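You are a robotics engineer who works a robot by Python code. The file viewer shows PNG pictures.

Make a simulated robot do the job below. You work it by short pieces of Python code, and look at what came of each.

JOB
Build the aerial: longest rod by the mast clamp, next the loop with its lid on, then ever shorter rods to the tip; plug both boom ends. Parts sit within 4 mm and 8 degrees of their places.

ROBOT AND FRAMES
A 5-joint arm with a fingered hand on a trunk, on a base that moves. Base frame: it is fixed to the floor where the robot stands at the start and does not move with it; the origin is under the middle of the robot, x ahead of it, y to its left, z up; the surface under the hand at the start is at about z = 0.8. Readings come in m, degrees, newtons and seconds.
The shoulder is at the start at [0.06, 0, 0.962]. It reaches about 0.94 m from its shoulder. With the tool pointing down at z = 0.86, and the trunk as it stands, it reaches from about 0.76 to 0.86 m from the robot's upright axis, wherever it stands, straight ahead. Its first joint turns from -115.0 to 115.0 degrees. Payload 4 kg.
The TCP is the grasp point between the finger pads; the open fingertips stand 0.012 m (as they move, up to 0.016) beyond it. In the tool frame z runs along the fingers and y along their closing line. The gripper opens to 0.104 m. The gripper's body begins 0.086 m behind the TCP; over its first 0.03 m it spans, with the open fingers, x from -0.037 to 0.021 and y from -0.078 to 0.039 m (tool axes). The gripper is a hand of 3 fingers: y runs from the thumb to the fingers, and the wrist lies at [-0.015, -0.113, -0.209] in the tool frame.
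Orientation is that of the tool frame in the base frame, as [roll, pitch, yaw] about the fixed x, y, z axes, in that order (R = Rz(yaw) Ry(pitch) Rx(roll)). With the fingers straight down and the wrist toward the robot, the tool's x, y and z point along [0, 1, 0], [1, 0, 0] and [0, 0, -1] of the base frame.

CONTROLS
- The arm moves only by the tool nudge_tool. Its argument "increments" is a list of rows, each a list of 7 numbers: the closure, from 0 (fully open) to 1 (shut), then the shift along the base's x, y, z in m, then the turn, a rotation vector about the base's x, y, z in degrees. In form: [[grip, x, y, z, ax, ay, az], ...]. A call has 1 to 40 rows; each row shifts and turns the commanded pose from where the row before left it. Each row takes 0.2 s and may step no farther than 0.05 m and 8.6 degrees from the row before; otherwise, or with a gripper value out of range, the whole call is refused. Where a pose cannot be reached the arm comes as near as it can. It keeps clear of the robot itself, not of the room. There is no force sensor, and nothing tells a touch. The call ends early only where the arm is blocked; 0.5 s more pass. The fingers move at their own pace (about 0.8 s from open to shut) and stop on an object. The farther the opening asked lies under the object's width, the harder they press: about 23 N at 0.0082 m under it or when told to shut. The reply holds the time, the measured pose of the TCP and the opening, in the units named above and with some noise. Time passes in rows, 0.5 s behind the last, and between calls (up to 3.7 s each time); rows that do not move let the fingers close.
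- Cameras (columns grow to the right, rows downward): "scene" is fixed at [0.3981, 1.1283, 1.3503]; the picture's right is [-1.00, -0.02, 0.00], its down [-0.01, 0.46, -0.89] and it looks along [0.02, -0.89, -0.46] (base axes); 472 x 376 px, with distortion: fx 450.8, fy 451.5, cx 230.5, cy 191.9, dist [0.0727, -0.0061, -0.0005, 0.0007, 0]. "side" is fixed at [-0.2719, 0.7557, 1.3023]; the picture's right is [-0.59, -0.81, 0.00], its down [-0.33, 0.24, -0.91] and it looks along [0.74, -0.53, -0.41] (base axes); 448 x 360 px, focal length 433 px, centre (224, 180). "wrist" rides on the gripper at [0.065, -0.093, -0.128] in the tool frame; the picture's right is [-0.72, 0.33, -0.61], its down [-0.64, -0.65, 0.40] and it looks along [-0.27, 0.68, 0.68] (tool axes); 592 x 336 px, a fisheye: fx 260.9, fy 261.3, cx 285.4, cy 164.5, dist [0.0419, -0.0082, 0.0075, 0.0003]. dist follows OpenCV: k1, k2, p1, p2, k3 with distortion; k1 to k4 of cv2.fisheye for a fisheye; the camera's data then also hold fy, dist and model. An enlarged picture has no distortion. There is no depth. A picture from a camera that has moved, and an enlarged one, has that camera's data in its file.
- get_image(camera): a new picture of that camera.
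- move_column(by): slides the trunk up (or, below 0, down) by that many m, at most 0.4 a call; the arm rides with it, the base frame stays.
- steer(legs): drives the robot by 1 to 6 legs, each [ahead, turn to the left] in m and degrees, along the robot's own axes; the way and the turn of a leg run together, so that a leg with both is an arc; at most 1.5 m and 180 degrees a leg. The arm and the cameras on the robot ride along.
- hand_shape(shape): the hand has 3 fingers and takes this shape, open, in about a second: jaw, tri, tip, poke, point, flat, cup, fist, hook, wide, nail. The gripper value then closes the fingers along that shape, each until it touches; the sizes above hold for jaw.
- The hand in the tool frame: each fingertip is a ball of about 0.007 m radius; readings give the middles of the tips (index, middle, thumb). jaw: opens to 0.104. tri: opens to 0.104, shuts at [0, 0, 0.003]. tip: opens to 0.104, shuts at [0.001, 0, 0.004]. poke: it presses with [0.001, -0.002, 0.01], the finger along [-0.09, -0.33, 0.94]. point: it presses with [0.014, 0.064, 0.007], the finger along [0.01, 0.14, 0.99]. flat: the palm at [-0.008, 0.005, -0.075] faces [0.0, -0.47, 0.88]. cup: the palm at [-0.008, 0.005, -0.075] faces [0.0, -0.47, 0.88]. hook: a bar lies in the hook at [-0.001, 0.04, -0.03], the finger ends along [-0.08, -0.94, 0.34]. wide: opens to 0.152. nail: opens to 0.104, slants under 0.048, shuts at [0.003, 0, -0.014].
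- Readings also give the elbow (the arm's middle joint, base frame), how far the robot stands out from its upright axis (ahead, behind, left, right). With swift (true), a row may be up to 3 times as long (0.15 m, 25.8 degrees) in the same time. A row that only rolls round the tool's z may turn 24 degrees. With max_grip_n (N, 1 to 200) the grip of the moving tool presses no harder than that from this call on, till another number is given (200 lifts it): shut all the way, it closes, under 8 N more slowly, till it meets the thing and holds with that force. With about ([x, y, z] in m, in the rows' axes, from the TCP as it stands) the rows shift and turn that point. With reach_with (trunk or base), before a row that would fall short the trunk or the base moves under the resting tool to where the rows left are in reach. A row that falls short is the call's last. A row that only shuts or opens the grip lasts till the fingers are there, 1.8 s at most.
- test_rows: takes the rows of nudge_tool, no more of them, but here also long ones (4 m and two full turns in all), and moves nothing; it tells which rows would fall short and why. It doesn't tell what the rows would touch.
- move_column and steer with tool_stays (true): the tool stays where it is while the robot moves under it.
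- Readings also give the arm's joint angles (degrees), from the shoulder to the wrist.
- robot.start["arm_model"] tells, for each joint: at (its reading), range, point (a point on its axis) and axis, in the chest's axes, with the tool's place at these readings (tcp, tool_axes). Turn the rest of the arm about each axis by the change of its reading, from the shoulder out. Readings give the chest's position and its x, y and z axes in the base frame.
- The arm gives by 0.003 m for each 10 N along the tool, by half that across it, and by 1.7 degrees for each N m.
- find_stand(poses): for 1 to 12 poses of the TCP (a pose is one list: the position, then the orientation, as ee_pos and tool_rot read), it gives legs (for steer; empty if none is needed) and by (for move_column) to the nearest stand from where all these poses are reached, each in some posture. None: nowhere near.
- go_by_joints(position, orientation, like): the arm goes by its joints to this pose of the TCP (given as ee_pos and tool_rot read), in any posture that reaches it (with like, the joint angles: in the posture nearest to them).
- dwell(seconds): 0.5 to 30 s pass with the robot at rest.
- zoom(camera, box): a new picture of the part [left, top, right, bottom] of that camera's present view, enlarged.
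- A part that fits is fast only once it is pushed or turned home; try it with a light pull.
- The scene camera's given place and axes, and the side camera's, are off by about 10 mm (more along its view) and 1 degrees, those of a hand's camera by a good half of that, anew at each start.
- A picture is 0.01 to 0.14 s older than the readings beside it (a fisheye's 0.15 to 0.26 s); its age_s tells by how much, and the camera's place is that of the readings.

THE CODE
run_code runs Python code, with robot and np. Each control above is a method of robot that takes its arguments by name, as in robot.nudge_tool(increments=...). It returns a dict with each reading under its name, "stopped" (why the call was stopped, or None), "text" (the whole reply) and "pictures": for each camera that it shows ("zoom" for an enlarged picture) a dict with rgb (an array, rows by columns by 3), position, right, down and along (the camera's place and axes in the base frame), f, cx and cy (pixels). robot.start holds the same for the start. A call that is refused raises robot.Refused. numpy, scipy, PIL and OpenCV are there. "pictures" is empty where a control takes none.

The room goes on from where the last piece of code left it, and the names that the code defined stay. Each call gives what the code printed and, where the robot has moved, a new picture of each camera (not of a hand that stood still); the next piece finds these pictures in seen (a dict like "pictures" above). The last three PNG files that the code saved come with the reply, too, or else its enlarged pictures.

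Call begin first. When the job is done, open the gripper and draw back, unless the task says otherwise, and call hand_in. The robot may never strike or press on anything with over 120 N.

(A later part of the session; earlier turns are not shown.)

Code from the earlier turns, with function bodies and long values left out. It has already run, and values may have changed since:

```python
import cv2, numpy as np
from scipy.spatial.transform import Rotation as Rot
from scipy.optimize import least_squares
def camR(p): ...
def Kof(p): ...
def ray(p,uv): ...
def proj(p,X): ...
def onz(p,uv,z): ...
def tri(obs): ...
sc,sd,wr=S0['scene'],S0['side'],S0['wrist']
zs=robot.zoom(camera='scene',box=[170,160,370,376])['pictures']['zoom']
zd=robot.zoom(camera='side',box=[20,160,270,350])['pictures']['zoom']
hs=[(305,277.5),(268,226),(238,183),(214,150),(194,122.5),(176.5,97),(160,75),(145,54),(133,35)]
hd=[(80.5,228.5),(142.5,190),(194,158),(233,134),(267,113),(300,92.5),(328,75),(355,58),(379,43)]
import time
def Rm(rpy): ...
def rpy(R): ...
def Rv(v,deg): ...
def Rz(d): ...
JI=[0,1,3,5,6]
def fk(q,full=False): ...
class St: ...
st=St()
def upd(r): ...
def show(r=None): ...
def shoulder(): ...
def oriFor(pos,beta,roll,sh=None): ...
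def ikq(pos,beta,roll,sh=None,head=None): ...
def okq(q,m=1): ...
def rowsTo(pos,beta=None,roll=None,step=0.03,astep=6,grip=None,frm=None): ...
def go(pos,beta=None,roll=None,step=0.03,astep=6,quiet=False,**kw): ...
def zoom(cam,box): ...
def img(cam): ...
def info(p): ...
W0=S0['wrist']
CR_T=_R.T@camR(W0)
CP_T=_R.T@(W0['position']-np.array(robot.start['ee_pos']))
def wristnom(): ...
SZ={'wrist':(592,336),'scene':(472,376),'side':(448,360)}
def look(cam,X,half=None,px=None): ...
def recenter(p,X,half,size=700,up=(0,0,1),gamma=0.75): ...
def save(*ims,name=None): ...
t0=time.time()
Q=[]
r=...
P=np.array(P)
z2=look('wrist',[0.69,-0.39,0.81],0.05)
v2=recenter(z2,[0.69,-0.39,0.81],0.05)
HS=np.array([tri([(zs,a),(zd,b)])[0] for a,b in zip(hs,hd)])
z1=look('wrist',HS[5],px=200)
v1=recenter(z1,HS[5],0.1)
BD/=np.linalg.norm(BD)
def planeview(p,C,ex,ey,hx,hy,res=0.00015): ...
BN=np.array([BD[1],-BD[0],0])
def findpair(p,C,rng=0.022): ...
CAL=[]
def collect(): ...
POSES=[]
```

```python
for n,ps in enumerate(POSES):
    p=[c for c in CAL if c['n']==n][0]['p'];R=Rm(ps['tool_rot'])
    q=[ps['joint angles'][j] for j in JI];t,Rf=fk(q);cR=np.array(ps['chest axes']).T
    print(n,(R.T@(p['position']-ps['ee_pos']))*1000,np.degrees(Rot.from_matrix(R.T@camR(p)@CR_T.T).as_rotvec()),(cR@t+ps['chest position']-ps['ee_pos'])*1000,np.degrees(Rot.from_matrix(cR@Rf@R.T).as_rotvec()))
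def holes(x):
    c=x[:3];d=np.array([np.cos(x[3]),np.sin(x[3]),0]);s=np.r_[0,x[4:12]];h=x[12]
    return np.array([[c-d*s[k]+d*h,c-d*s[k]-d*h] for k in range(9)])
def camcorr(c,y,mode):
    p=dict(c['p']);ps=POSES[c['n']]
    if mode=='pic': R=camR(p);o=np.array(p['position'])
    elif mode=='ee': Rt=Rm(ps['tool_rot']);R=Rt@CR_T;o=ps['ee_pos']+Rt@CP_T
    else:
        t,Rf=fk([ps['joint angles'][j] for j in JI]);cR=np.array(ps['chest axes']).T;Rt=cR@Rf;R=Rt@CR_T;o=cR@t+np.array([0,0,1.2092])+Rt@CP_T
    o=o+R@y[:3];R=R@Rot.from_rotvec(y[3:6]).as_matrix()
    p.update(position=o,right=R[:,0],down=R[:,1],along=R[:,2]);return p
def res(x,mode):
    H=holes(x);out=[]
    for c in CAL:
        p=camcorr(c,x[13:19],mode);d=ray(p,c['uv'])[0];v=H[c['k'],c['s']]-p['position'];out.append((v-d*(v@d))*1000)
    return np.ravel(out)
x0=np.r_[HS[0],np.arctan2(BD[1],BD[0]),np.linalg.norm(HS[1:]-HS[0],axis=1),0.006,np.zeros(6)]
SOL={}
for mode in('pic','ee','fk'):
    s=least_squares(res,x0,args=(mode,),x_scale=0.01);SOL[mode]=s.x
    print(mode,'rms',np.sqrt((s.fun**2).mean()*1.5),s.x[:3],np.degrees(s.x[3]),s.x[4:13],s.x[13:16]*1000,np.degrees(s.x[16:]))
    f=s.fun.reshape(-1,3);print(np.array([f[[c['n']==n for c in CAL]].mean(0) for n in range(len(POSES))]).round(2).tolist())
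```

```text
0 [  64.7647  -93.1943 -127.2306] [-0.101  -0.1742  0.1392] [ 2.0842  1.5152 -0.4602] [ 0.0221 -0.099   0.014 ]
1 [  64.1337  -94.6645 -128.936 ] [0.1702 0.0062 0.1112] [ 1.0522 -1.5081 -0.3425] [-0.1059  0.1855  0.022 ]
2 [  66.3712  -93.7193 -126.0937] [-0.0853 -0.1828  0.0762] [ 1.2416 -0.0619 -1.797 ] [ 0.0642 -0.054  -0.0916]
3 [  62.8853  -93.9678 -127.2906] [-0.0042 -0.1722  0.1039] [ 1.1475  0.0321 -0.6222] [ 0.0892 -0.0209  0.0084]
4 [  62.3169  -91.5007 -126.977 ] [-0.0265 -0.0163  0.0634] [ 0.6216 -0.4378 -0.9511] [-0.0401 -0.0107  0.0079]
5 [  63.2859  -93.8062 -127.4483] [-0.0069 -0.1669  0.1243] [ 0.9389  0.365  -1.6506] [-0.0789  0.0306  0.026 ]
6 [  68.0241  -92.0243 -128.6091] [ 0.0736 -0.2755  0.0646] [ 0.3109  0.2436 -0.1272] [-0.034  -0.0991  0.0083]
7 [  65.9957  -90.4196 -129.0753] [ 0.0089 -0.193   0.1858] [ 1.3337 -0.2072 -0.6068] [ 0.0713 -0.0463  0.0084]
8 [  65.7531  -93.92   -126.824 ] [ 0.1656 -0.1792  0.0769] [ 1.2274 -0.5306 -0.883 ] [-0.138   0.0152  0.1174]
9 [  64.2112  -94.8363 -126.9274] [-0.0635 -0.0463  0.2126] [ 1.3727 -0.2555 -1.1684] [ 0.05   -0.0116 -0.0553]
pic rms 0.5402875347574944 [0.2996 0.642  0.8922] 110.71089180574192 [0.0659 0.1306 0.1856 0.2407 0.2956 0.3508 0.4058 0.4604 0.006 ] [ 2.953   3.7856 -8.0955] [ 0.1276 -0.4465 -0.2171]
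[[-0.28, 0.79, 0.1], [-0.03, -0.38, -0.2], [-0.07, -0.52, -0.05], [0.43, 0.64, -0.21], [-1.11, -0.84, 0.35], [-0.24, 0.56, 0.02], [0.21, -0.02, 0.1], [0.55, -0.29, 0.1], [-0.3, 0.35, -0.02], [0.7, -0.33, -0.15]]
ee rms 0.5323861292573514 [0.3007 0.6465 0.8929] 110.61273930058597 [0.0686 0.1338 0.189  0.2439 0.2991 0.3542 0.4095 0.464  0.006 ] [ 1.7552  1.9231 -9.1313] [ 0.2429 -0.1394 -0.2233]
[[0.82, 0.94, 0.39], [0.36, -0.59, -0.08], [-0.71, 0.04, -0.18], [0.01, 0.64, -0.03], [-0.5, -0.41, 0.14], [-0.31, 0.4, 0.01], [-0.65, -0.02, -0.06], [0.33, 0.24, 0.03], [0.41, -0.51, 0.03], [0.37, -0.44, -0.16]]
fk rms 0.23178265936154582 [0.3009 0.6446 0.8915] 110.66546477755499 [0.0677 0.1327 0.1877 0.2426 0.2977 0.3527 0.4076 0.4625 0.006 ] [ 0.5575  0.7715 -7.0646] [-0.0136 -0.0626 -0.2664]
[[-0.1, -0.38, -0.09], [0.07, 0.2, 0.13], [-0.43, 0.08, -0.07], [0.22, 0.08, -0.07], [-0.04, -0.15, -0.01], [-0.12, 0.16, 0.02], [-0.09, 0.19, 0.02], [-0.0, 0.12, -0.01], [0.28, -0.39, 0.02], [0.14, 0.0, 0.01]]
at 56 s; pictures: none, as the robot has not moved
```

```python
Ls=[];seenq=set()
for l in st.log:
    k=tuple(l['ee_pos'])
    if l['chest position'][2]>1.2 and tuple(l['joint angles']) not in seenq: seenq.add(tuple(l['joint angles']));Ls.append(l)
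print(len(Ls),np.mean([l['chest position'] for l in Ls],0),np.std([l['chest position'] for l in Ls],0))
def f(x):
    o=[]
    for l in Ls:
        t,R=fk([l['joint angles'][j] for j in JI]);cR=np.array(l['chest axes']).T
        o.append(np.r_[(cR@(t+R@x[:3])+[0,0,1.2092]+x[3:6]-l['ee_pos'])*1000/0.7,np.degrees(Rot.from_matrix(cR@R@Rot.from_rotvec(x[6:9]).as_matrix()@Rm(l['tool_rot']).T).as_rotvec())/0.08])
    return np.r_[np.ravel(o),x[:3]/0.0006,x[3:6]/0.0005]
s=least_squares(f,np.zeros(9),x_scale=0.001);print(s.x[:6]*1000,np.degrees(s.x[6:]));print(s.fun[:-6].reshape(-1,6).std(0))
print([l['chest axes'][0] for l in Ls[-8:]])
```

```text
26 [0.0008 0.0003 1.2085] [0.0008 0.0006 0.0005]
[-0.0114  0.1215  0.3549  0.0695  0.2381  0.054 ] [-0.0052  0.0074  0.0315]
[0.7985 1.1104 0.7994 0.8192 0.8506 0.8481]
[[1.0, 0.0, 0.0], [1.0, 0.0, 0.0], [1.0, 0.0, 0.0001], [1.0, 0.0, 0.0], [1.0, 0.0, -0.0002], [1.0, 0.0, 0.0], [1.0, 0.0, -0.0001], [1.0, 0.0, 0.0]]
at 56 s; pictures: none, as the robot has not moved
```

```python
XS=SOL['fk'];HOLES=holes(XS);HS=HOLES.mean(1);BD=np.array([np.cos(XS[3]),np.sin(XS[3]),0]);BN=np.array([BD[1],-BD[0],0]);UP=np.array([0,0,1.])
CPc=CP_T+CR_T@XS[13:16];CRc=Rot.from_matrix(CR_T@Rot.from_rotvec(XS[16:19]).as_matrix()).as_matrix()
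st.cl=[np.array([0,0,1.2092])]*30;st.lastc=None
def upd(r):
    st.r=r;st.ee=np.array(r['ee_pos']);st.eR=Rm(r['tool_rot'])
    st.cR=Rot.from_matrix(np.array(r['chest axes']).T).as_matrix()
    st.head=np.degrees(np.arctan2(st.cR[1,0],st.cR[0,0]))
    c=np.array(r['chest position'])
    if st.cl and np.abs(c-np.mean(st.cl,0)).max()>0.004: st.cl=[];print('(chest moved)',c)
    if not st.cl or st.lastc is None or np.abs(c-st.lastc).max()>0.00015: st.cl.append(c)
    st.lastc=c;st.cp=np.mean(st.cl,0)
    q=r['joint angles'];st.q=np.array([q[j] for j in JI])
    t,R=fk(st.q);st.pos=st.cp+st.cR@t;st.R=st.cR@R
    st.beta=st.q[1]+st.q[2]+st.q[3];st.roll=st.q[4];st.tips=np.array(r['fingertips'])
    st.log.append({k:v for k,v in r.items() if k not in('pictures','text')})
    return r
def show(r=None):
    r=r or st.r
    print('t',r['clock'],'fk',st.pos,'ee',r['ee_pos'],'rot',r['tool_rot'],'gap',r['finger_gap'],'q',st.q,'b %.1f'%st.beta,'chest',st.cp,'hd %.2f'%st.head,'stop',r['stopped'])
def wristnom():
    p=dict(W0);R=st.R@CRc;p.update(position=st.pos+st.R@CPc,right=R[:,0],down=R[:,1],along=R[:,2]);return p
FIX={'scene':dict(sc),'side':dict(sd)}
def curcam(cam): return FIX[cam] if cam in FIX else wristnom()
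def fixpose(z,cam):
    p=curcam(cam);z=dict(z)
    for k in('position','right','down','along'): z[k]=np.array(p[k])
    z['cam']=cam;z['tp']=st.pos.copy();z['tR']=st.R.copy();return z
def look(cam,X,half=None,px=None):
    p=curcam(cam);uv=proj(p,X)[0];h=px/2 if px else half/np.linalg.norm(np.array(X)-p['position'])*p['f']
    W,H=SZ[cam];hx=h;hy=h if cam=='wrist' else h*H/W
    cx=np.clip(uv[0],hx,W-hx);cy=np.clip(uv[1],hy,H-hy)
    return fixpose(zoom(cam,[cx-hx,cy-hy,cx+hx,cy+hy]),cam)
def full(cam): return fixpose(img(cam),cam)
def settle(s=0.6): return upd(robot.dwell(seconds=s))
def grip(g,n=2,**kw):
    st.grip=g;r=upd(robot.nudge_tool(increments=[[g,0,0,0,0,0,0]]*n,**kw));print('grip',g,'gap',r['finger_gap'],'tips',r['fingertips']);return r
settle()
go([0.42,0.33,1.0],180,0)
for g in(0.5,0.6,0.7,0.8,0.9): grip(g)
a=look('scene',st.pos+[0,0,0.06],0.13);b=look('side',st.pos+[0,0,0.06],0.13);c=look('wrist',st.pos,0.07)
save(a,b,c)
```

```text
t 58.1 fk [0.4208 0.3291 1.0007] ee [0.4211, 0.3302, 1.0004] rot [-143.0, 0.0, 130.7] gap 0.1037 q [-40.6  38.2  95.2  46.4   0. ] b 179.8 chest [0.     0.     1.2092] hd 0.00 stop None
  err mm [ 0.7884 -0.8918  0.6958] deg [ 0.1131 -0.1517 -0.1284]
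grip 0.5 gap 0.0513 tips [[0.0061, 0.0331, 0.0037], [-0.0112, 0.0331, 0.0028], [0.0002, -0.0327, 0.0025]]
grip 0.6 gap 0.0402 tips [[0.0061, 0.027, 0.0041], [-0.0107, 0.0281, 0.0042], [0.0002, -0.0267, 0.0023]]
grip 0.7 gap 0.0297 tips [[0.0061, 0.0203, 0.0039], [-0.0113, 0.0238, 0.0045], [-0.0009, -0.0201, 0.0018]]
grip 0.8 gap 0.0198 tips [[0.0055, 0.0122, 0.0022], [-0.0115, 0.0142, 0.0036], [0.0007, -0.01, 0.0009]]
grip 0.9 gap 0.0103 tips [[0.0063, 0.0125, 0.0044], [-0.0119, 0.0134, 0.0047], [0.0, -0.0126, 0.0032]]
at 64 s; pictures: scene, wrist, side, v005.png
```

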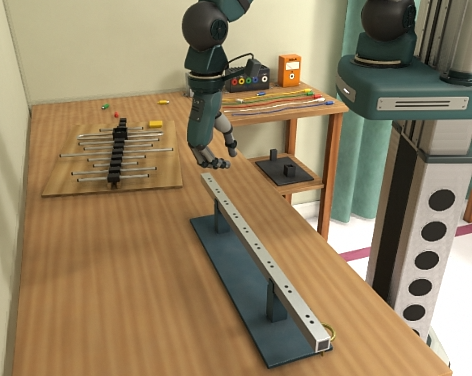

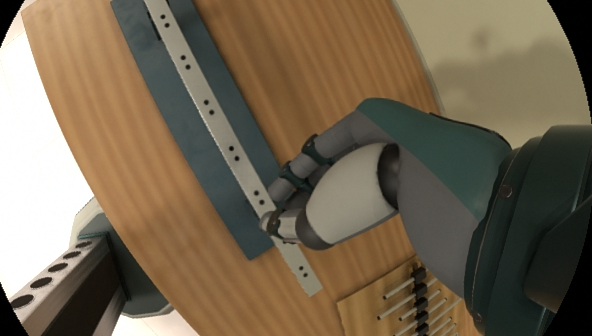

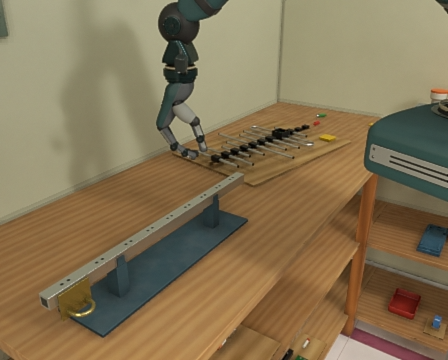

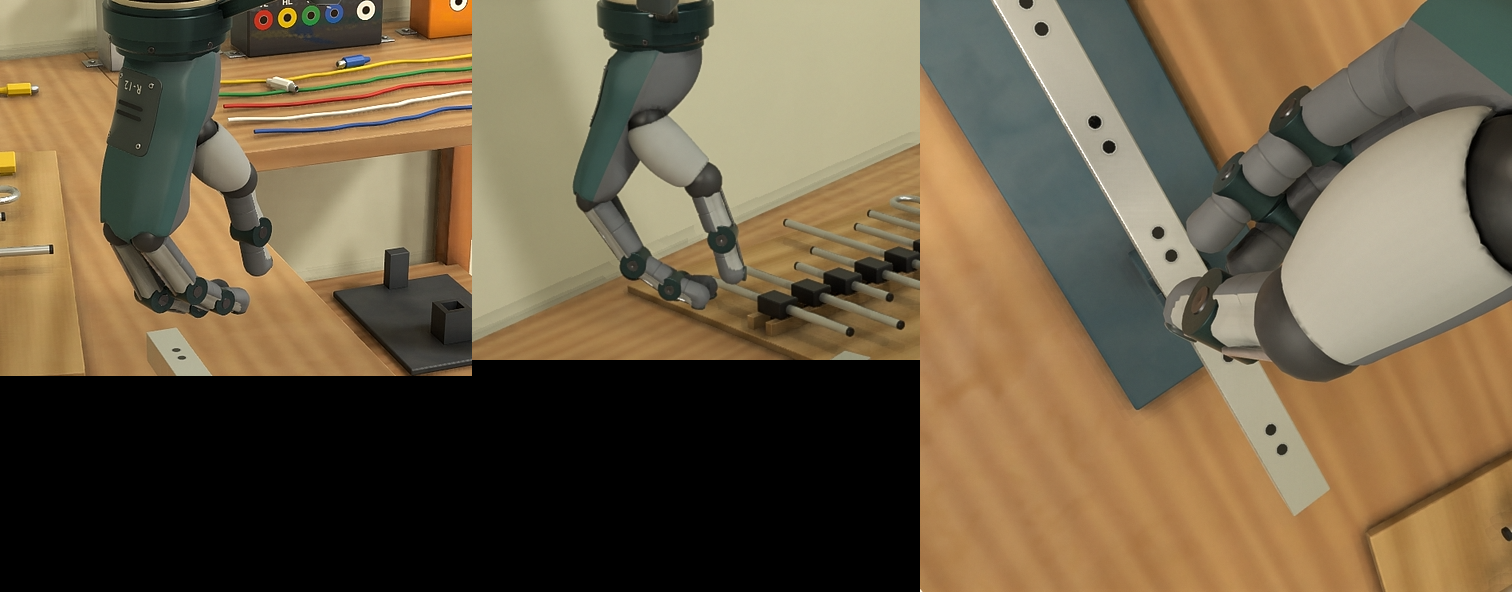

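```python
go([0.42,0.33,1.0],150,0,quiet=True)
ims=[]
for shp in('tri','tip','nail','jaw'):
    upd(robot.hand_shape(shape=shp));st.grip=0;print(shp,st.r['finger_gap'],st.r['fingertips'])
    for g in(0.55,0.62,0.7,0.8):
        st.grip=g;upd(robot.nudge_tool(increments=[[g,0,0,0,0,0,0]]));settle(1.0);print('  ',g,st.r['finger_gap'],(st.tips*1000).round(1).tolist())
        if g==0.7: ims.append(np.vstack([look('scene',st.pos+[0,0,0.03],0.07)['rgb'][:,:448],look('side',st.pos+[0,0,0.03],0.07)['rgb']]))
save(*ims)
```

```text
tri 0.1014 [[0.0085, 0.0575, 0.0025], [-0.0083, 0.0574, 0.0055], [-0.0002, -0.0579, 0.0015]]
   0.55 0.0472 [[9.3, 30.1, 3.7], [-8.8, 31.1, 4.0], [-0.2, -31.2, 3.3]]
   0.62 0.0401 [[9.1, 26.9, 3.7], [-7.9, 26.8, 4.0], [-1.0, -26.2, 3.0]]
   0.7 0.0306 [[9.3, 21.8, 4.2], [-8.7, 21.6, 4.0], [0.1, -23.5, 3.2]]
   0.8 0.0209 [[8.0, 17.8, 3.8], [-9.4, 16.8, 3.3], [0.3, -18.1, 2.9]]
tip 0.0968 [[0.0019, 0.0563, 0.0024], [-0.0092, -0.0026, -0.045], [-0.0001, -0.0569, 0.003]]
   0.55 0.0467 [[0.1, 29.8, 4.2], [-8.0, -3.6, -47.7], [-0.4, -30.6, 3.1]]
   0.62 0.0398 [[-0.2, 27.2, 3.1], [-8.0, -3.6, -47.7], [-0.5, -28.2, 3.3]]
   0.7 0.0291 [[0.3, 22.6, 4.0], [-8.0, -3.6, -47.7], [-0.1, -23.1, 3.0]]
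   0.8 0.0214 [[1.1, 16.8, 3.9], [-8.0, -3.6, -47.7], [0.3, -17.8, 2.9]]
nail 0.092 [[0.0005, 0.0579, 0.0026], [-0.008, -0.0036, -0.0477], [0.0002, -0.0576, 0.002]]
   0.55 0.0466 [[1.0, 29.7, -13.7], [-8.0, -3.6, -47.7], [0.1, -30.8, -13.7]]
   0.62 0.0405 [[0.8, 26.6, -14.7], [-8.0, -3.6, -47.7], [1.5, -27.4, -16.2]]
   0.7 0.0306 [[2.1, 22.8, -14.2], [-8.0, -3.6, -47.7], [1.5, -23.8, -14.3]]
   0.8 0.022 [[1.7, 17.9, -13.9], [-9.1, -4.0, -47.4], [2.5, -19.1, -14.9]]
jaw 0.0935 [[0.0044, 0.0549, 0.0038], [-0.0109, 0.0555, 0.0042], [0.0022, -0.0577, 0.0023]]
   0.55 0.0454 [[5.4, 29.6, 3.3], [-10.7, 29.8, 3.8], [-0.1, -32.5, 2.5]]
   0.62 0.0407 [[6.4, 25.2, 4.2], [-11.7, 26.7, 3.7], [0.2, -27.7, 3.1]]
   0.7 0.0309 [[6.3, 21.8, 4.1], [-11.4, 23.1, 4.3], [0.3, -23.6, 2.8]]
   0.8 0.0191 [[5.5, 18.5, 3.7], [-11.6, 17.2, 4.0], [0.7, -18.0, 2.9]]
at 105 s; pictures: scene, wrist, side, v006.png
```

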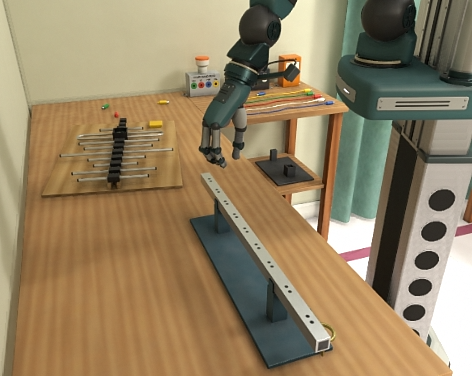

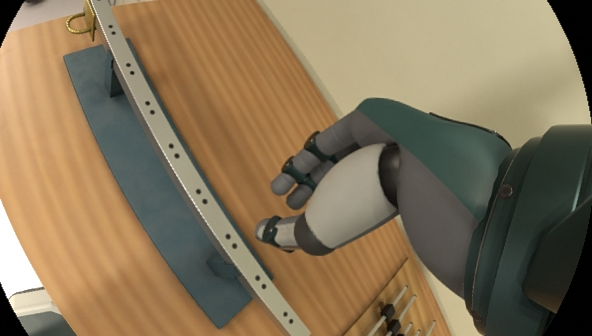

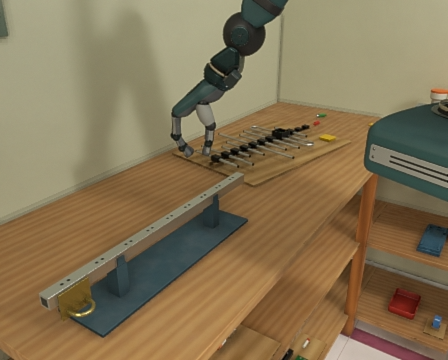

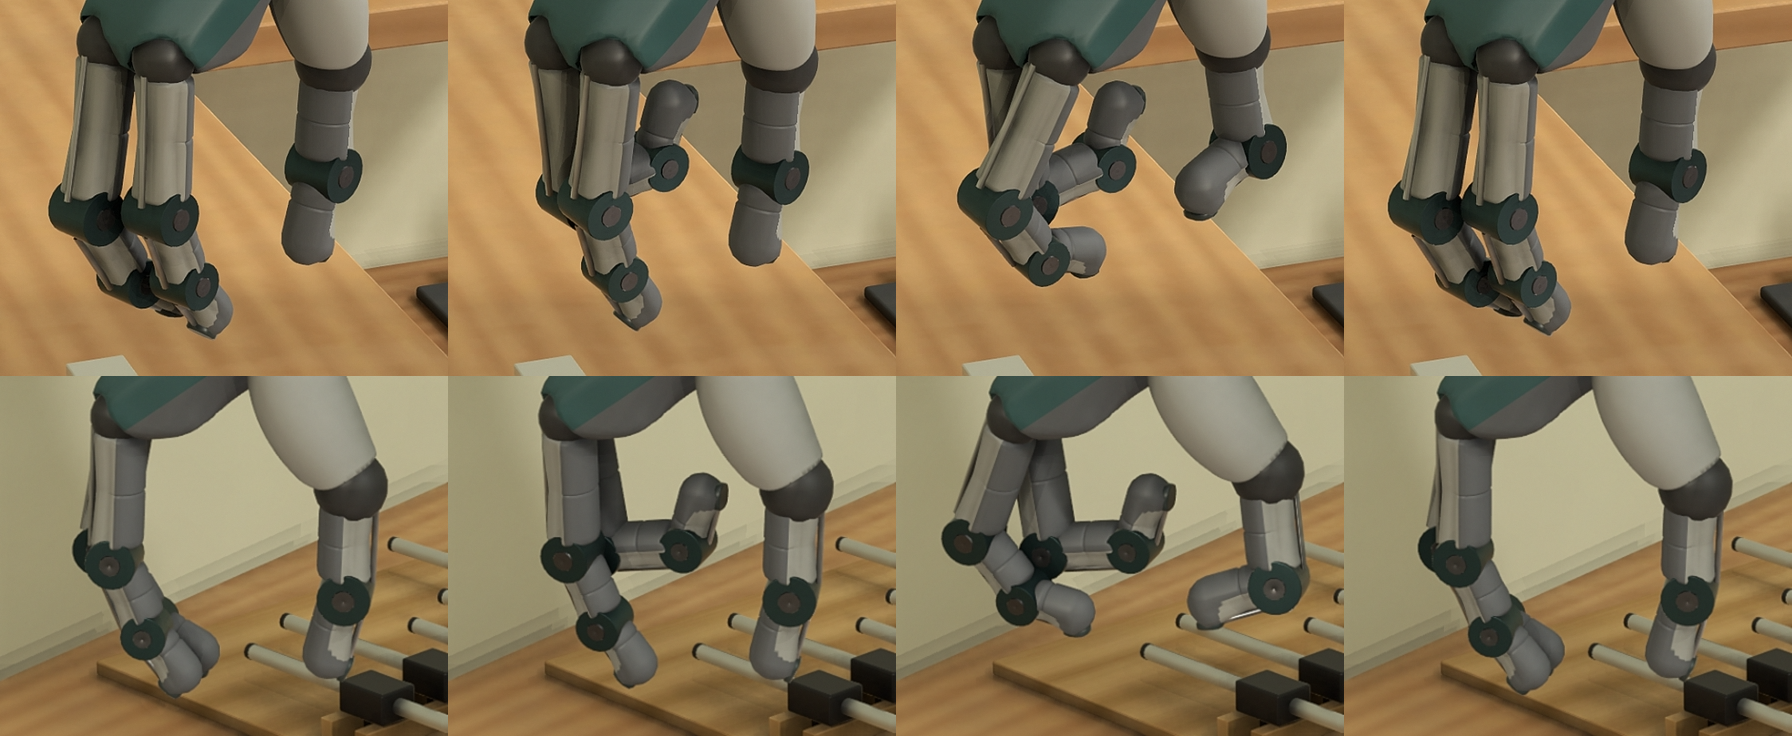

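```python
grip(0.0,1)
X=np.array([0.728,0.062,0.83]);V=[]
for pos,b,ro in [([0.62,0.08,0.93],140,0),([0.70,0.03,0.93],178,0),([0.62,0.16,0.88],150,30)]:
    go(pos,b,ro,quiet=True);settle()
    z=look('wrist',X,0.05);V.append(z)
VV=[recenter(z,X,0.035,size=640,up=(0,0,1) if i!=1 else (1,0,0),gamma=0.6) for i,z in enumerate(V)];save(*VV)
```

```text
grip 0.0 gap 0.0983 tips [[0.0066, 0.059, 0.0026], [-0.0106, 0.0593, 0.0032], [-0.0001, -0.0592, 0.0011]]
at 118 s; pictures: scene, wrist, side, v007.png
```

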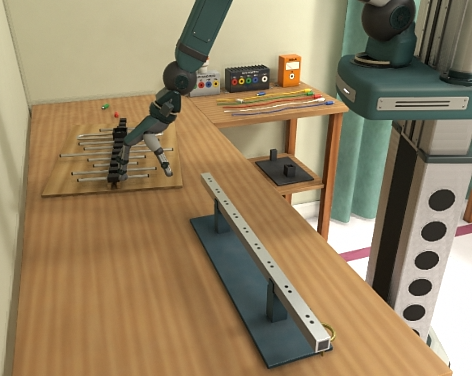

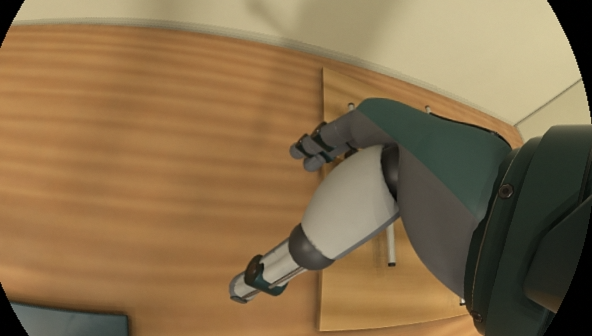

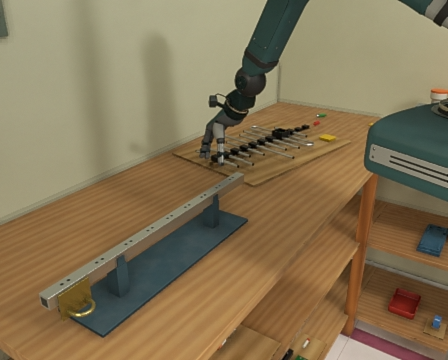

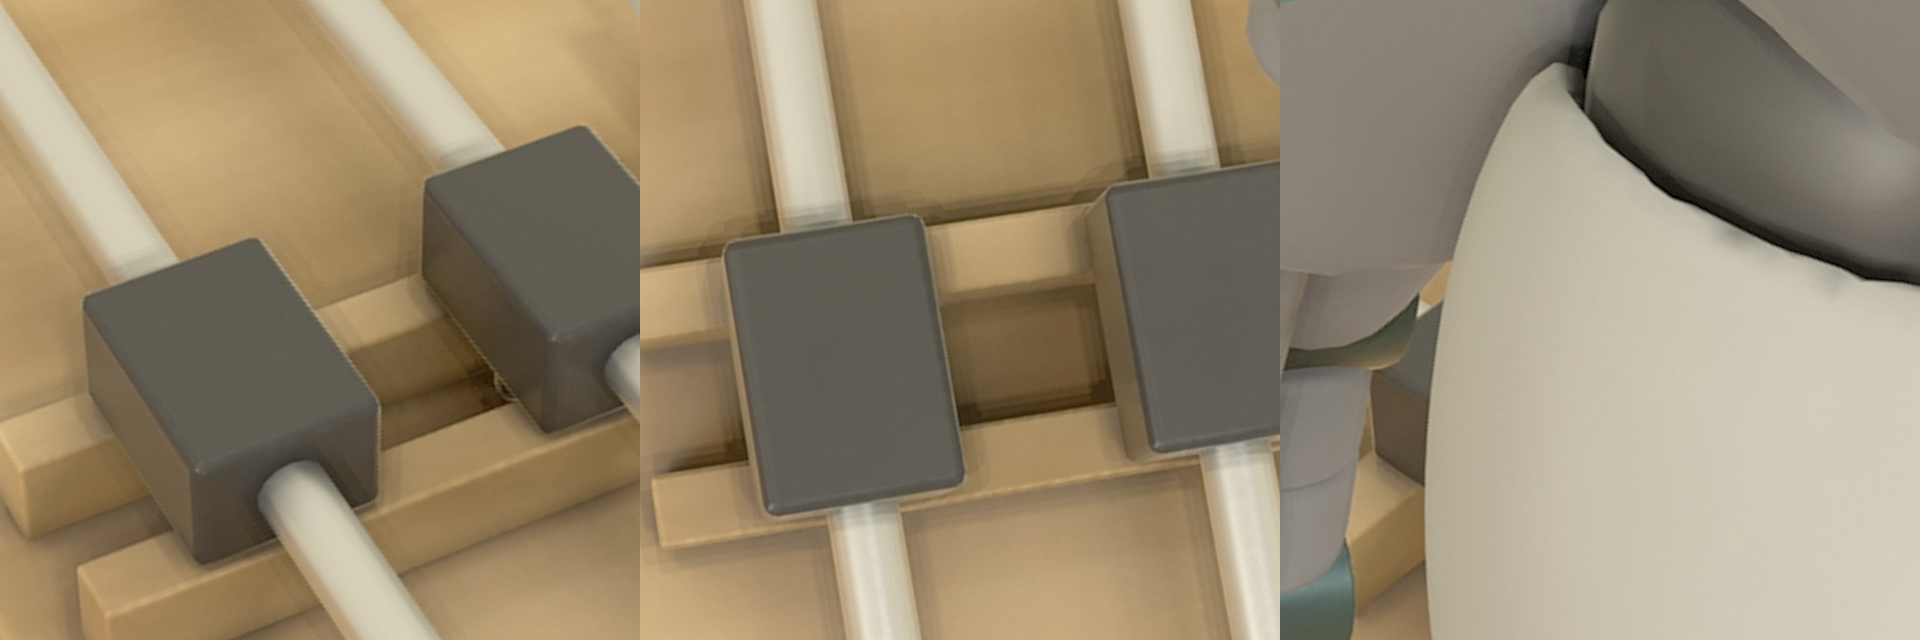

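```python
import itertools
def pproj(p,X):
    if p.get('model') in('fisheye','radial'): return proj(p,X)
    c=(np.asarray(X,float).reshape(-1,3)-p['position'])@camR(p);return np.c_[p['f']*c[:,0]/c[:,2]+p['cx'],p['f']*c[:,1]/c[:,2]+p['cy']]
def feat(p,kind):
    k='_'+kind
    if k not in p:
        im=cv2.GaussianBlur(p['rgb'].astype(np.float32),(0,0),0.8)
        if kind=='dark': f=-im[...,0]
        elif kind=='bright': f=im.mean(2)
        elif kind=='grey': f=(im[...,2]+10)/(im[...,0]+10)*255
        elif kind=='yellow': f=-(im[...,2]+5)/(im[...,1]+5)*255
        p[k]=f.astype(np.float32)
    return p[k]
def box_edges(o,c,R,h,kind='dark',inner=False,rr=0.0):
    # silhouette edges of a box as seen from o: list of (A,B,inside point,kind)
    E=[];ol=R.T@(o-c)
    for a in range(3):
        i,j=[k for k in range(3) if k!=a]
        for si in(-1,1):
            for sj in(-1,1):
                vi=si*ol[i]>h[i];vj=sj*ol[j]>h[j]
                if vi!=vj or (inner and vi and vj):
                    P=np.zeros(3);P[i]=si*(h[i]-rr);P[j]=sj*(h[j]-rr)
                    if rr:
                        v=P-ol;n=np.zeros(3);n[i]=-v[j];n[j]=v[i];n/=np.linalg.norm(n)
                        if n[i]*si+n[j]*sj<0:n=-n
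                        P=P+rr*n
                    d=np.zeros(3);d[a]=h[a]-rr*1.5
                    E.append((c+R@(P-d),c+R@(P+d),c,kind))
    return E
def cyl_edges(o,A,B,r,kind='grey'):
    d=(B-A)/np.linalg.norm(B-A);n=np.cross(d,A-o);n/=np.linalg.norm(n)
    return [(A+s*r*n,B+s*r*n,(A+B)/2,kind) for s in(-1,1)]
def fitedges(model,x0,pics,ranges=(3,1.5,0.8,0.6),free=None,prior=None,ns=9,thr=2.0,verbose=True):
    # model(x,p)->edges ; ranges in mm
    x=np.array(x0,float);free=list(range(len(x))) if free is None else list(free)
    for rg in ranges:
        obs=[]
        for ip,p in enumerate(pics):
            H,W=p['rgb'].shape[:2]
            for ie,(A,B,C,kind) in enumerate(model(x,p)):
                a,b,c=pproj(p,[A,B,C]);L=np.linalg.norm(b-a)
                if L<4: continue
                t=(b-a)/L;n=np.array([-t[1],t[0]]);n=n if n@((a+b)/2-c)>0 else -n
                mm=p['f']/((A-p['position'])@p['along'])*0.001;k=max(2.5,rg*mm);ss=np.arange(-k-1,k+1.01,0.5);F=feat(p,kind)
                for s in (np.arange(ns)+0.5)/ns:
                    m=pproj(p,A+(B-A)*s)[0]
                    if not(3<m[0]<W-4 and 3<m[1]<H-4): continue
                    P=m+ss[:,None,None]*n+np.array([-2,-1,0,1,2])[None,:,None]*t*min(1.5,L/ns/5)
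                    pr=cv2.remap(F,P[...,0].astype(np.float32),P[...,1].astype(np.float32),cv2.INTER_LINEAR,borderMode=cv2.BORDER_REPLICATE).mean(1)
                    g=(pr[:-4]-pr[4:])/2;i=int(g.argmax())
                    if g[i]<thr or i==0 or i==len(g)-1: continue
                    den=g[i-1]-2*g[i]+g[i+1];off=ss[i+2]+(0.25*(g[i-1]-g[i+1])/den if den<0 else 0)
                    obs.append((ip,ie,m+off*n,ray(p,m+off*n)[0]))
        nE=[len(model(x,p)) for p in pics]
        def r(y):
            xx=x.copy();xx[free]=y;M=[model(xx,p) for p in pics];out=[]
            for ip,ie,uv,d in obs:
                if len(M[ip])!=nE[ip]: out.append(0);continue
                A,B=M[ip][ie][:2];n=np.cross(B-A,d);out.append(n@(A-pics[ip]['position'])/np.linalg.norm(n)*1000)
            return np.r_[out,prior(xx)] if prior else np.array(out)
        s=least_squares(r,x[free],loss='cauchy',f_scale=max(0.15,rg*0.2),x_scale='jac',diff_step=None);x[free]=s.x
    e=s.fun[:len(obs)];inl=np.abs(e)<0.4
    if verbose: print('fit n',len(obs),'inl',inl.sum(),'rms %.2f'%np.sqrt((e[inl]**2).mean()))
    fitedges.obs=obs;fitedges.e=e;fitedges.J=s.jac
    return x
def overlay(p,edges,X=None,half=None,size=600,up=(0,0,1),pts=(),gamma=0.65):
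    q=recenter(p,X,half,size,up,gamma) if X is not None else dict(p,rgb=(255*(p['rgb']/255.)**gamma).astype(np.uint8))
    im=q['rgb'].copy()
    for e in edges:
        a,b=pproj(q,[e[0],e[1]]);cv2.line(im,tuple((a*16).astype(int)),tuple((b*16).astype(int)),(255,0,0),1,cv2.LINE_AA,4)
    for P in pts:
        a=pproj(q,P)[0];cv2.drawMarker(im,tuple(a.round().astype(int)),(0,255,255),cv2.MARKER_CROSS,10,1)
    return im
def m_rod(x,p):
    c=x[:3];R=Rz(x[3]);o=np.array(p['position']);E=box_edges(o,c,R,x[4:7]/2,rr=0.001)
    for s in(-1,1): E+=cyl_edges(o,c+R@[s*0.03,0,x[8]],c+R@[s*0.06,0,x[8]],x[7])
    return E
for a,b in [((84,298),(722-640,243)),((258,238),(921-640,213)),((379,403),(966-640,483)),((197,470),(768-640,517))]: print(tri([(VV[0],a),(VV[1],b)]))
c0=np.mean([tri([(VV[0],a),(VV[1],b)])[0] for a,b in [((84,298),(722-640,243)),((379,403),(966-640,483))]],0)-[0,0,0.009]
x=fitedges(m_rod,np.r_[c0,10,0.03,0.022,0.018,0.004,0],V[:2]);print(x*[1,1,1,1,1e3,1e3,1e3,1e3,1e3]);XB1=x
save(*[overlay(p,m_rod(x,p),x[:3],0.045) for p in V[:2]])
```

```text
(array([0.7352, 0.0873, 0.834 ]), [0.0008, 0.0008])
(array([0.7391, 0.0662, 0.8335]), [0.0005, 0.0005])
(array([0.7098, 0.0616, 0.8348]), [0.0003, 0.0003])
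(array([0.706 , 0.0825, 0.8352]), [0.0005, 0.0005])
fit n 148 inl 130 rms 0.15
[ 0.7229  0.0746  0.8265  9.5623 29.2013 21.0104 15.776   3.277   3.6659]
at 118 s; pictures: v008.png
```

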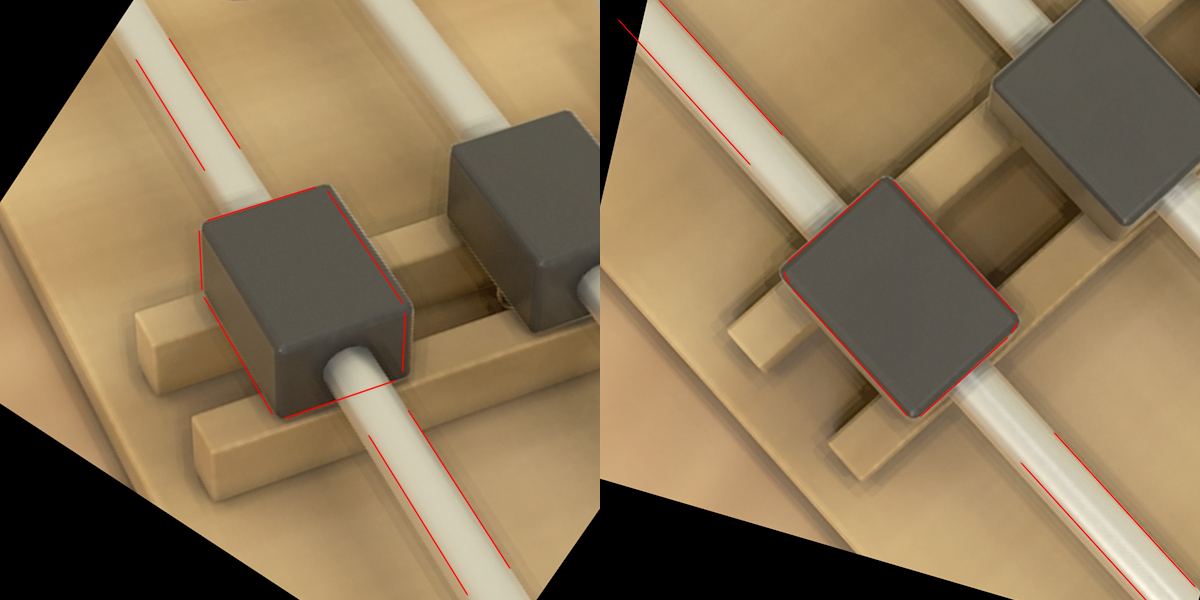

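```python
for i,p in enumerate(V): p['i']=i
def m2(x,p):
    c=x[:3]+(x[9:12] if p['i']==0 else -x[9:12]);R=Rz(x[3]);o=np.array(p['position']);E=box_edges(o,c,R,x[4:7]/2,rr=0.001)
    for s in(-1,1): E+=cyl_edges(o,c+R@[s*0.022,0,x[8]],c+R@[s*0.05,0,x[8]],x[7])
    return E
x=fitedges(m2,np.r_[0.7229,0.0744,0.8255,10,0.03,0.022,0.018,0.004,0,0,0,0],V[:2],ranges=(2,1.2,0.8,0.6),free=[0,1,2,3,4,5,6,7,9,10,11],prior=lambda x:x[9:12]*300);print(x[:4],x[4:]*1e3);XB1=x
save(*[overlay(p,m2(x,p),x[:3],0.035,size=800) for p in V[:2]])
```

```text
fit n 151 inl 141 rms 0.09
[0.7227 0.0744 0.8279 9.6408] [29.398  21.4605 12.8317  3.5669  0.     -0.171  -0.2845  0.3604]
at 118 s; pictures: v009.png
```

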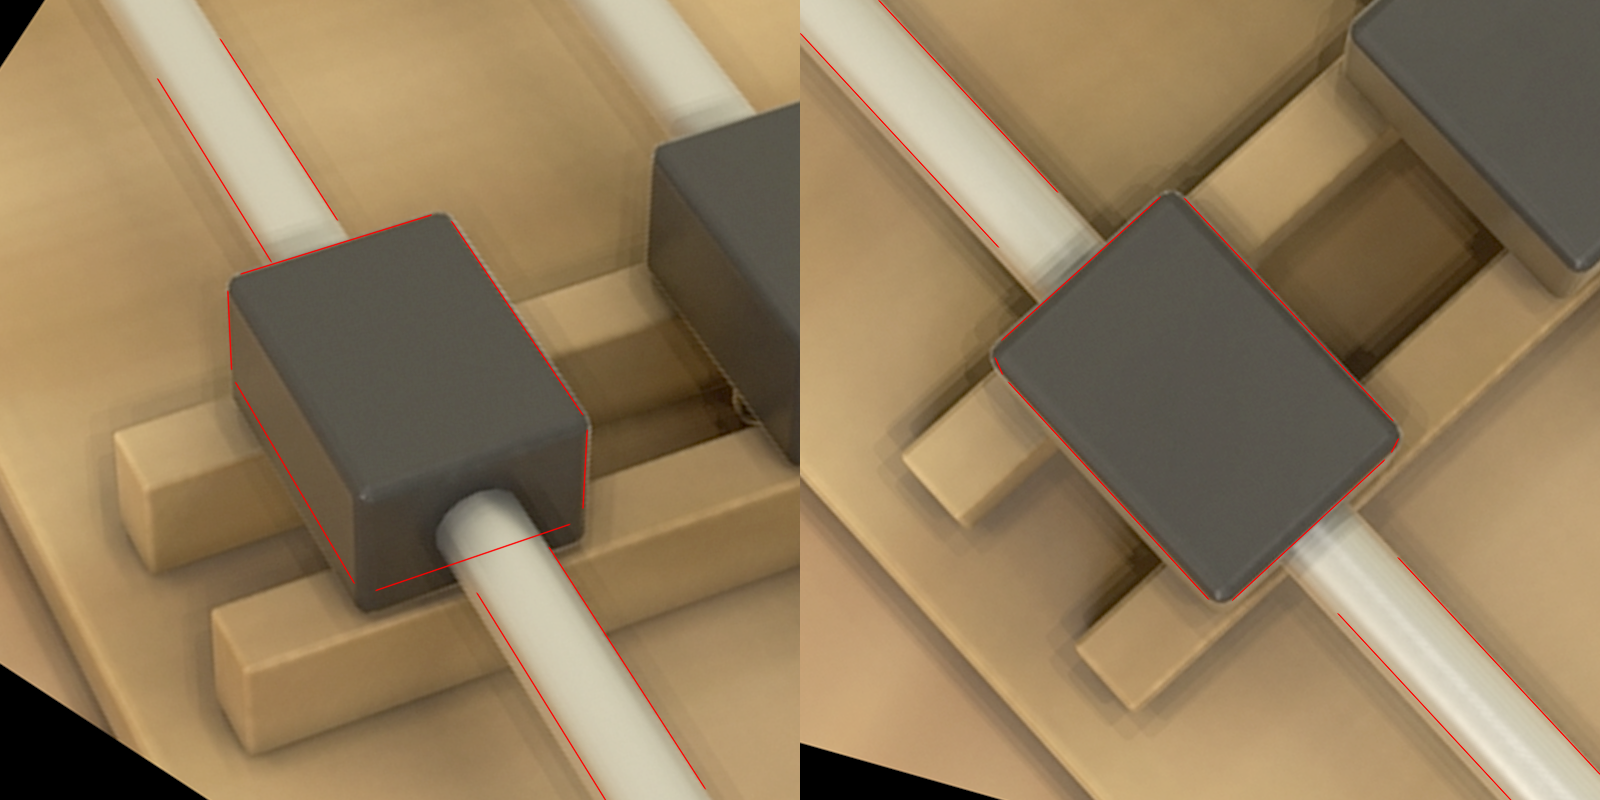

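```python
c=np.array([0.7227,0.0744,0.8343])+x[9:12];R=Rz(9.7)
def grid(im,res,hx,hy,step=0.005):
    im=(255*(im/255.)**0.55).astype(np.uint8).copy()
    for t in np.arange(-0.2,0.2,step):
        i=int(round((t+hx)/res));j=int(round((t+hy)/res));col=(255,0,0) if abs(t)<1e-6 else (0,160,255)
        if 0<=i<im.shape[1]: im[::4,i]=col
        if 0<=j<im.shape[0]: im[j,::4]=col
    return im
im,G=planeview(V[0],c+R@[-0.015,0,0],-R[:,1],-UP,0.03,0.035,0.0001)
im2,G=planeview(V[0],c+R@[0,0.011,0],-R[:,0],-UP,0.03,0.035,0.0001)
save(grid(im,0.0001,0.03,0.035),grid(im2,0.0001,0.03,0.035))
```

```text
at 118 s; pictures: v010.png
```

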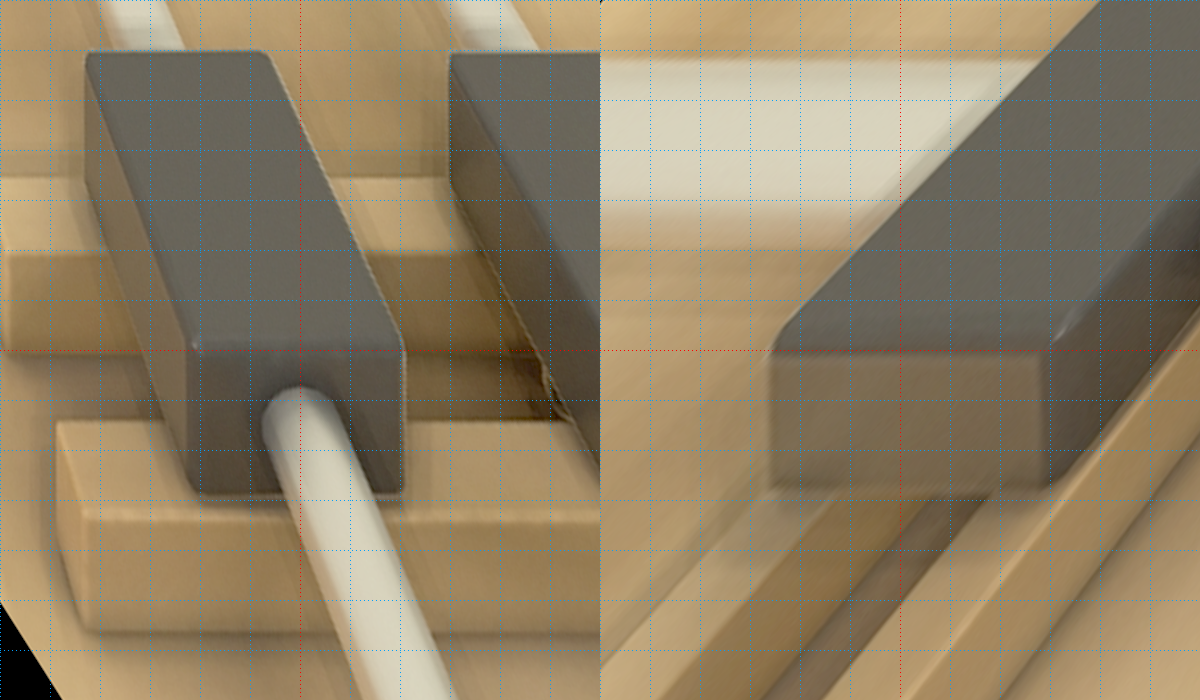

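```python
go([0.58,0.12,1.08],165,0,quiet=True)
B=[]
for pos,b,ro in [([0.25,0.36,1.12],200,0),([0.30,-0.30,1.12],200,0)]:
    print(ikq(pos,b,ro))
go([0.25,0.36,1.12],200,0);settle();B.append(full('wrist'))
go([0.45,0.0,1.12],200,0,quiet=True)
go([0.30,-0.33,1.12],200,0);settle();B.append(full('wrist'))
save(*[cv2.resize(b['rgb'],None,fx=1.5,fy=1.5) for b in B])
```

```text
[-60.0669  29.5507  92.5354  77.9139   0.    ]
[53.6291 26.1158 98.0428 75.8414  0.    ]
t 123.5 fk [0.2477 0.3595 1.1191] ee [0.247, 0.36, 1.1186] rot [-122.8, 0.1, 150.1] gap 0.0982 q [-60.3  29.6  92.7  78.    0.2] b 200.3 chest [0.0002 0.0001 1.209 ] hd -0.00 stop None
  err mm [-2.3456 -0.4701 -0.8644] deg [-0.2996  0.1021  0.0534]
t 130.7 fk [ 0.2989 -0.3275  1.121 ] ee [0.2993, -0.3266, 1.1209] rot [-122.9, 0.1, 33.5] gap 0.0982 q [56.1 29.3 92.8 78.   0.4] b 200.1 chest [0.0003 0.0001 1.209 ] hd 0.00 stop None
  err mm [-1.06    2.4927  0.9862] deg [-0.0041  0.1684 -0.3354]
at 131 s; pictures: scene, wrist, side, v011.png
```

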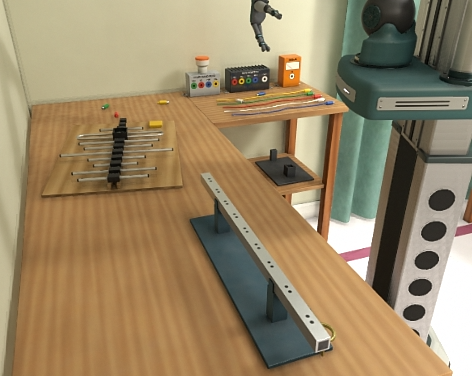

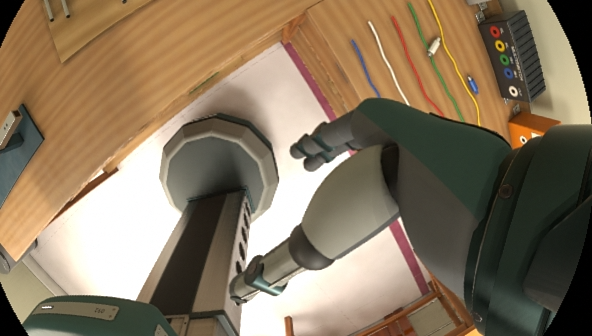

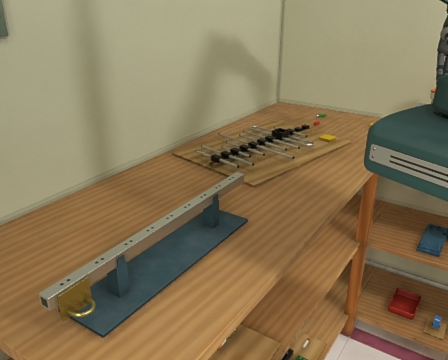

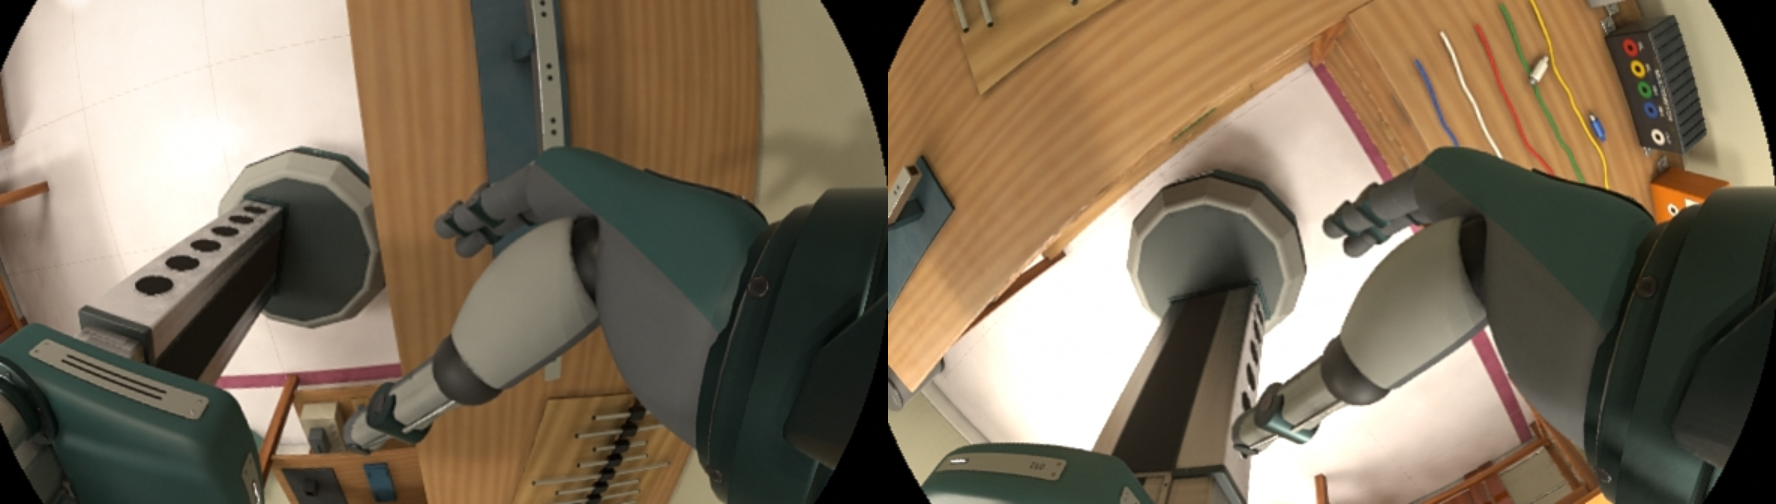

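```python
TA=20.66;U=Rz(TA)[:,0];Vv=Rz(TA)[:,1]
def T(P): P=np.asarray(P,float);return P@Rz(TA)
def Ti(P): return np.asarray(P,float)@Rz(TA).T
ims=[]
for b in B:
    im,G=planeview(b,Ti([-0.2,0.2,0.0]),-Vv,-U,1.2,0.9,0.003)
    d=G-b['position'];d/=np.linalg.norm(d,axis=2,keepdims=True);im[d@b['along']<0.3]=0
    q=im.copy()
    for t in np.arange(-2,2,0.2):
        i=int(round((0.2-t+1.2)/0.003));j=int(round((-0.2-t+0.9)/0.003));col=(255,0,0) if abs(t)<1e-6 else (0,160,255)
        if 0<=i<q.shape[1]: q[::3,i]=col
        if 0<=j<q.shape[0]: q[j,::3]=col
    ims.append(q)
save(*ims)
print('edge',T(onz(B[0],np.array([(347,10),(372,190),(398,380)])/1.5,0.8)),T(onz(B[1],np.array([(1305-888,48),(1100-888,180),(930-888,345)])/1.5,0.8)))
print('side table',T(onz(B[1],np.array([(1350-888,20),(1412-888,160)])/1.5,0.8)))
print('shelf edge side cam z=.15,.45',T(onz(sd,[(232,355),(275,290)],0.15)))
print(T(HS));print(T(XB1[:3]))
```

```text
edge [[ 0.3091  0.4692  0.8   ]
 [ 0.3097  0.2486  0.8   ]
 [ 0.3001 -0.0397  0.8   ]] [[ 0.2998 -0.5095  0.8   ]
 [ 0.3205 -0.2037  0.8   ]
 [ 0.3406  0.3524  0.8   ]]
side table [[ 0.3008 -0.5734  0.8   ]
 [ 0.1151 -0.5486  0.8   ]]
shelf edge side cam z=.15,.45 [[ 0.5952 -0.1302  0.15  ]
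 [ 0.6317 -0.5187  0.15  ]]
[[0.509  0.4969 0.8915]
 [0.509  0.4293 0.8915]
 [0.509  0.3642 0.8915]
 [0.509  0.3092 0.8915]
 [0.509  0.2543 0.8915]
 [0.509  0.1993 0.8915]
 [0.509  0.1443 0.8915]
 [0.509  0.0893 0.8915]
 [0.509  0.0345 0.8915]]
[ 0.7025 -0.1854  0.8279]
at 131 s; pictures: v012.png
```

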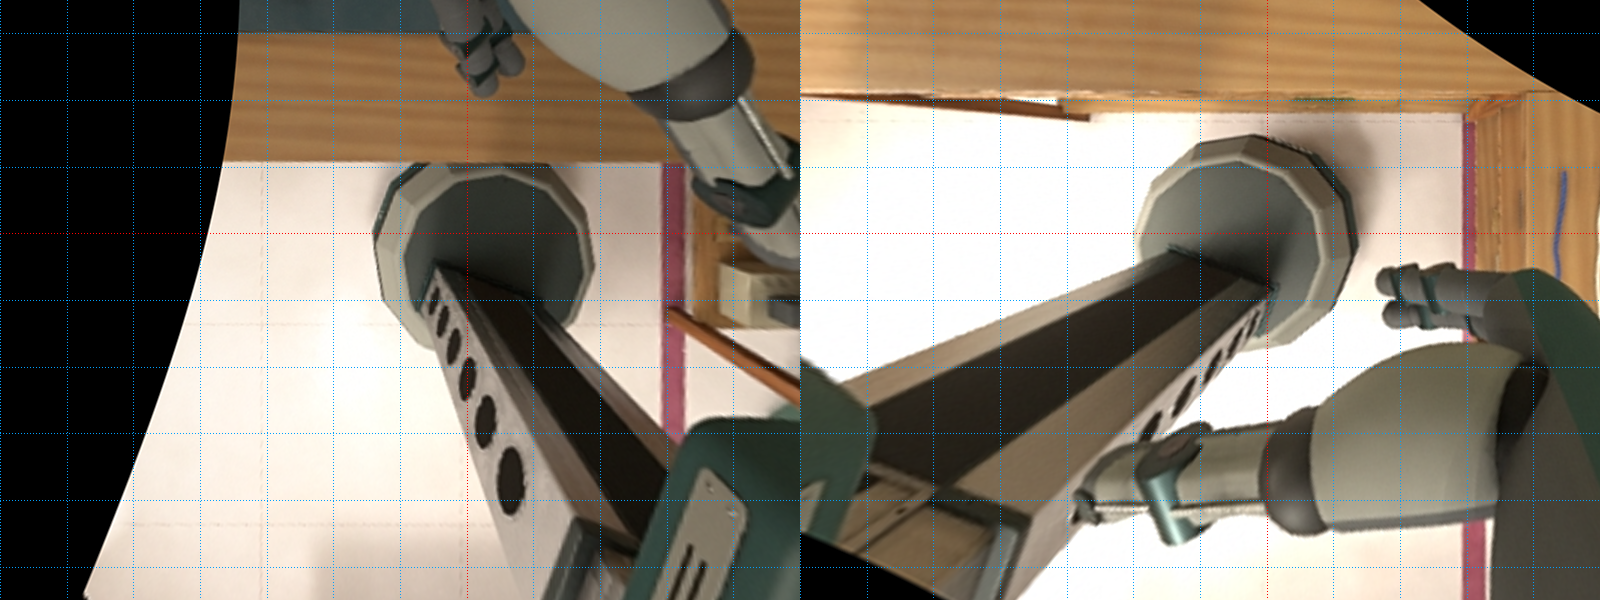

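```python
RY=9.7;RX=Rz(RY)[:,0];RYv=Rz(RY)[:,1];C1=np.array([0.7227,0.0744,0.8265])
go([0.55,-0.25,1.08],180,0,quiet=True)
SV=[]
for s in(0.08,0.22,0.36):
    Cc=C1-RYv*s
    go(Cc+[-0.035,-0.09,0.20],172,0,quiet=True);settle()
    SV.append(look('wrist',Cc,px=280));print(st.q,proj(wristnom(),Cc))
ims=[]
for p,s in zip(SV,(0.08,0.22,0.36)):
    im,G=planeview(p,C1-RYv*s,-RYv,-RX,0.13,0.17,0.0004);ims.append(im)
save(*ims)
```

```text
[ 9.7 57.4 54.4 60.3  0. ] [[187.7971 135.5083]]
Traceback (most recent call last):
  File "code22", line 7, in <module>
    go(Cc+[-0.035,-0.09,0.20],172,0,quiet=True);settle()
    ~~^^^^^^^^^^^^^^^^^^^^^^^^^^^^^^^^^^^^^^^^^
  File "code5", line 50, in go
    rows,end=rowsTo(pos,beta,roll,step,astep)
             ~~~~~~^^^^^^^^^^^^^^^^^^^^^^^^^^
  File "code5", line 45, in rowsTo
    if not okq(q,0): raise Exception('unreachable %s %s %s %s'%(p,b,ro,q))
                     ^^^^^^^^^^^^^^^^^^^^^^^^^^^^^^^^^^^^^^^^^^^^^^^^^^^^^
Exception: unreachable [ 0.7248 -0.2325  1.0265] 172.0 0.0 None
at 136 s; pictures: scene, wrist, side, 201_zoom.png
```

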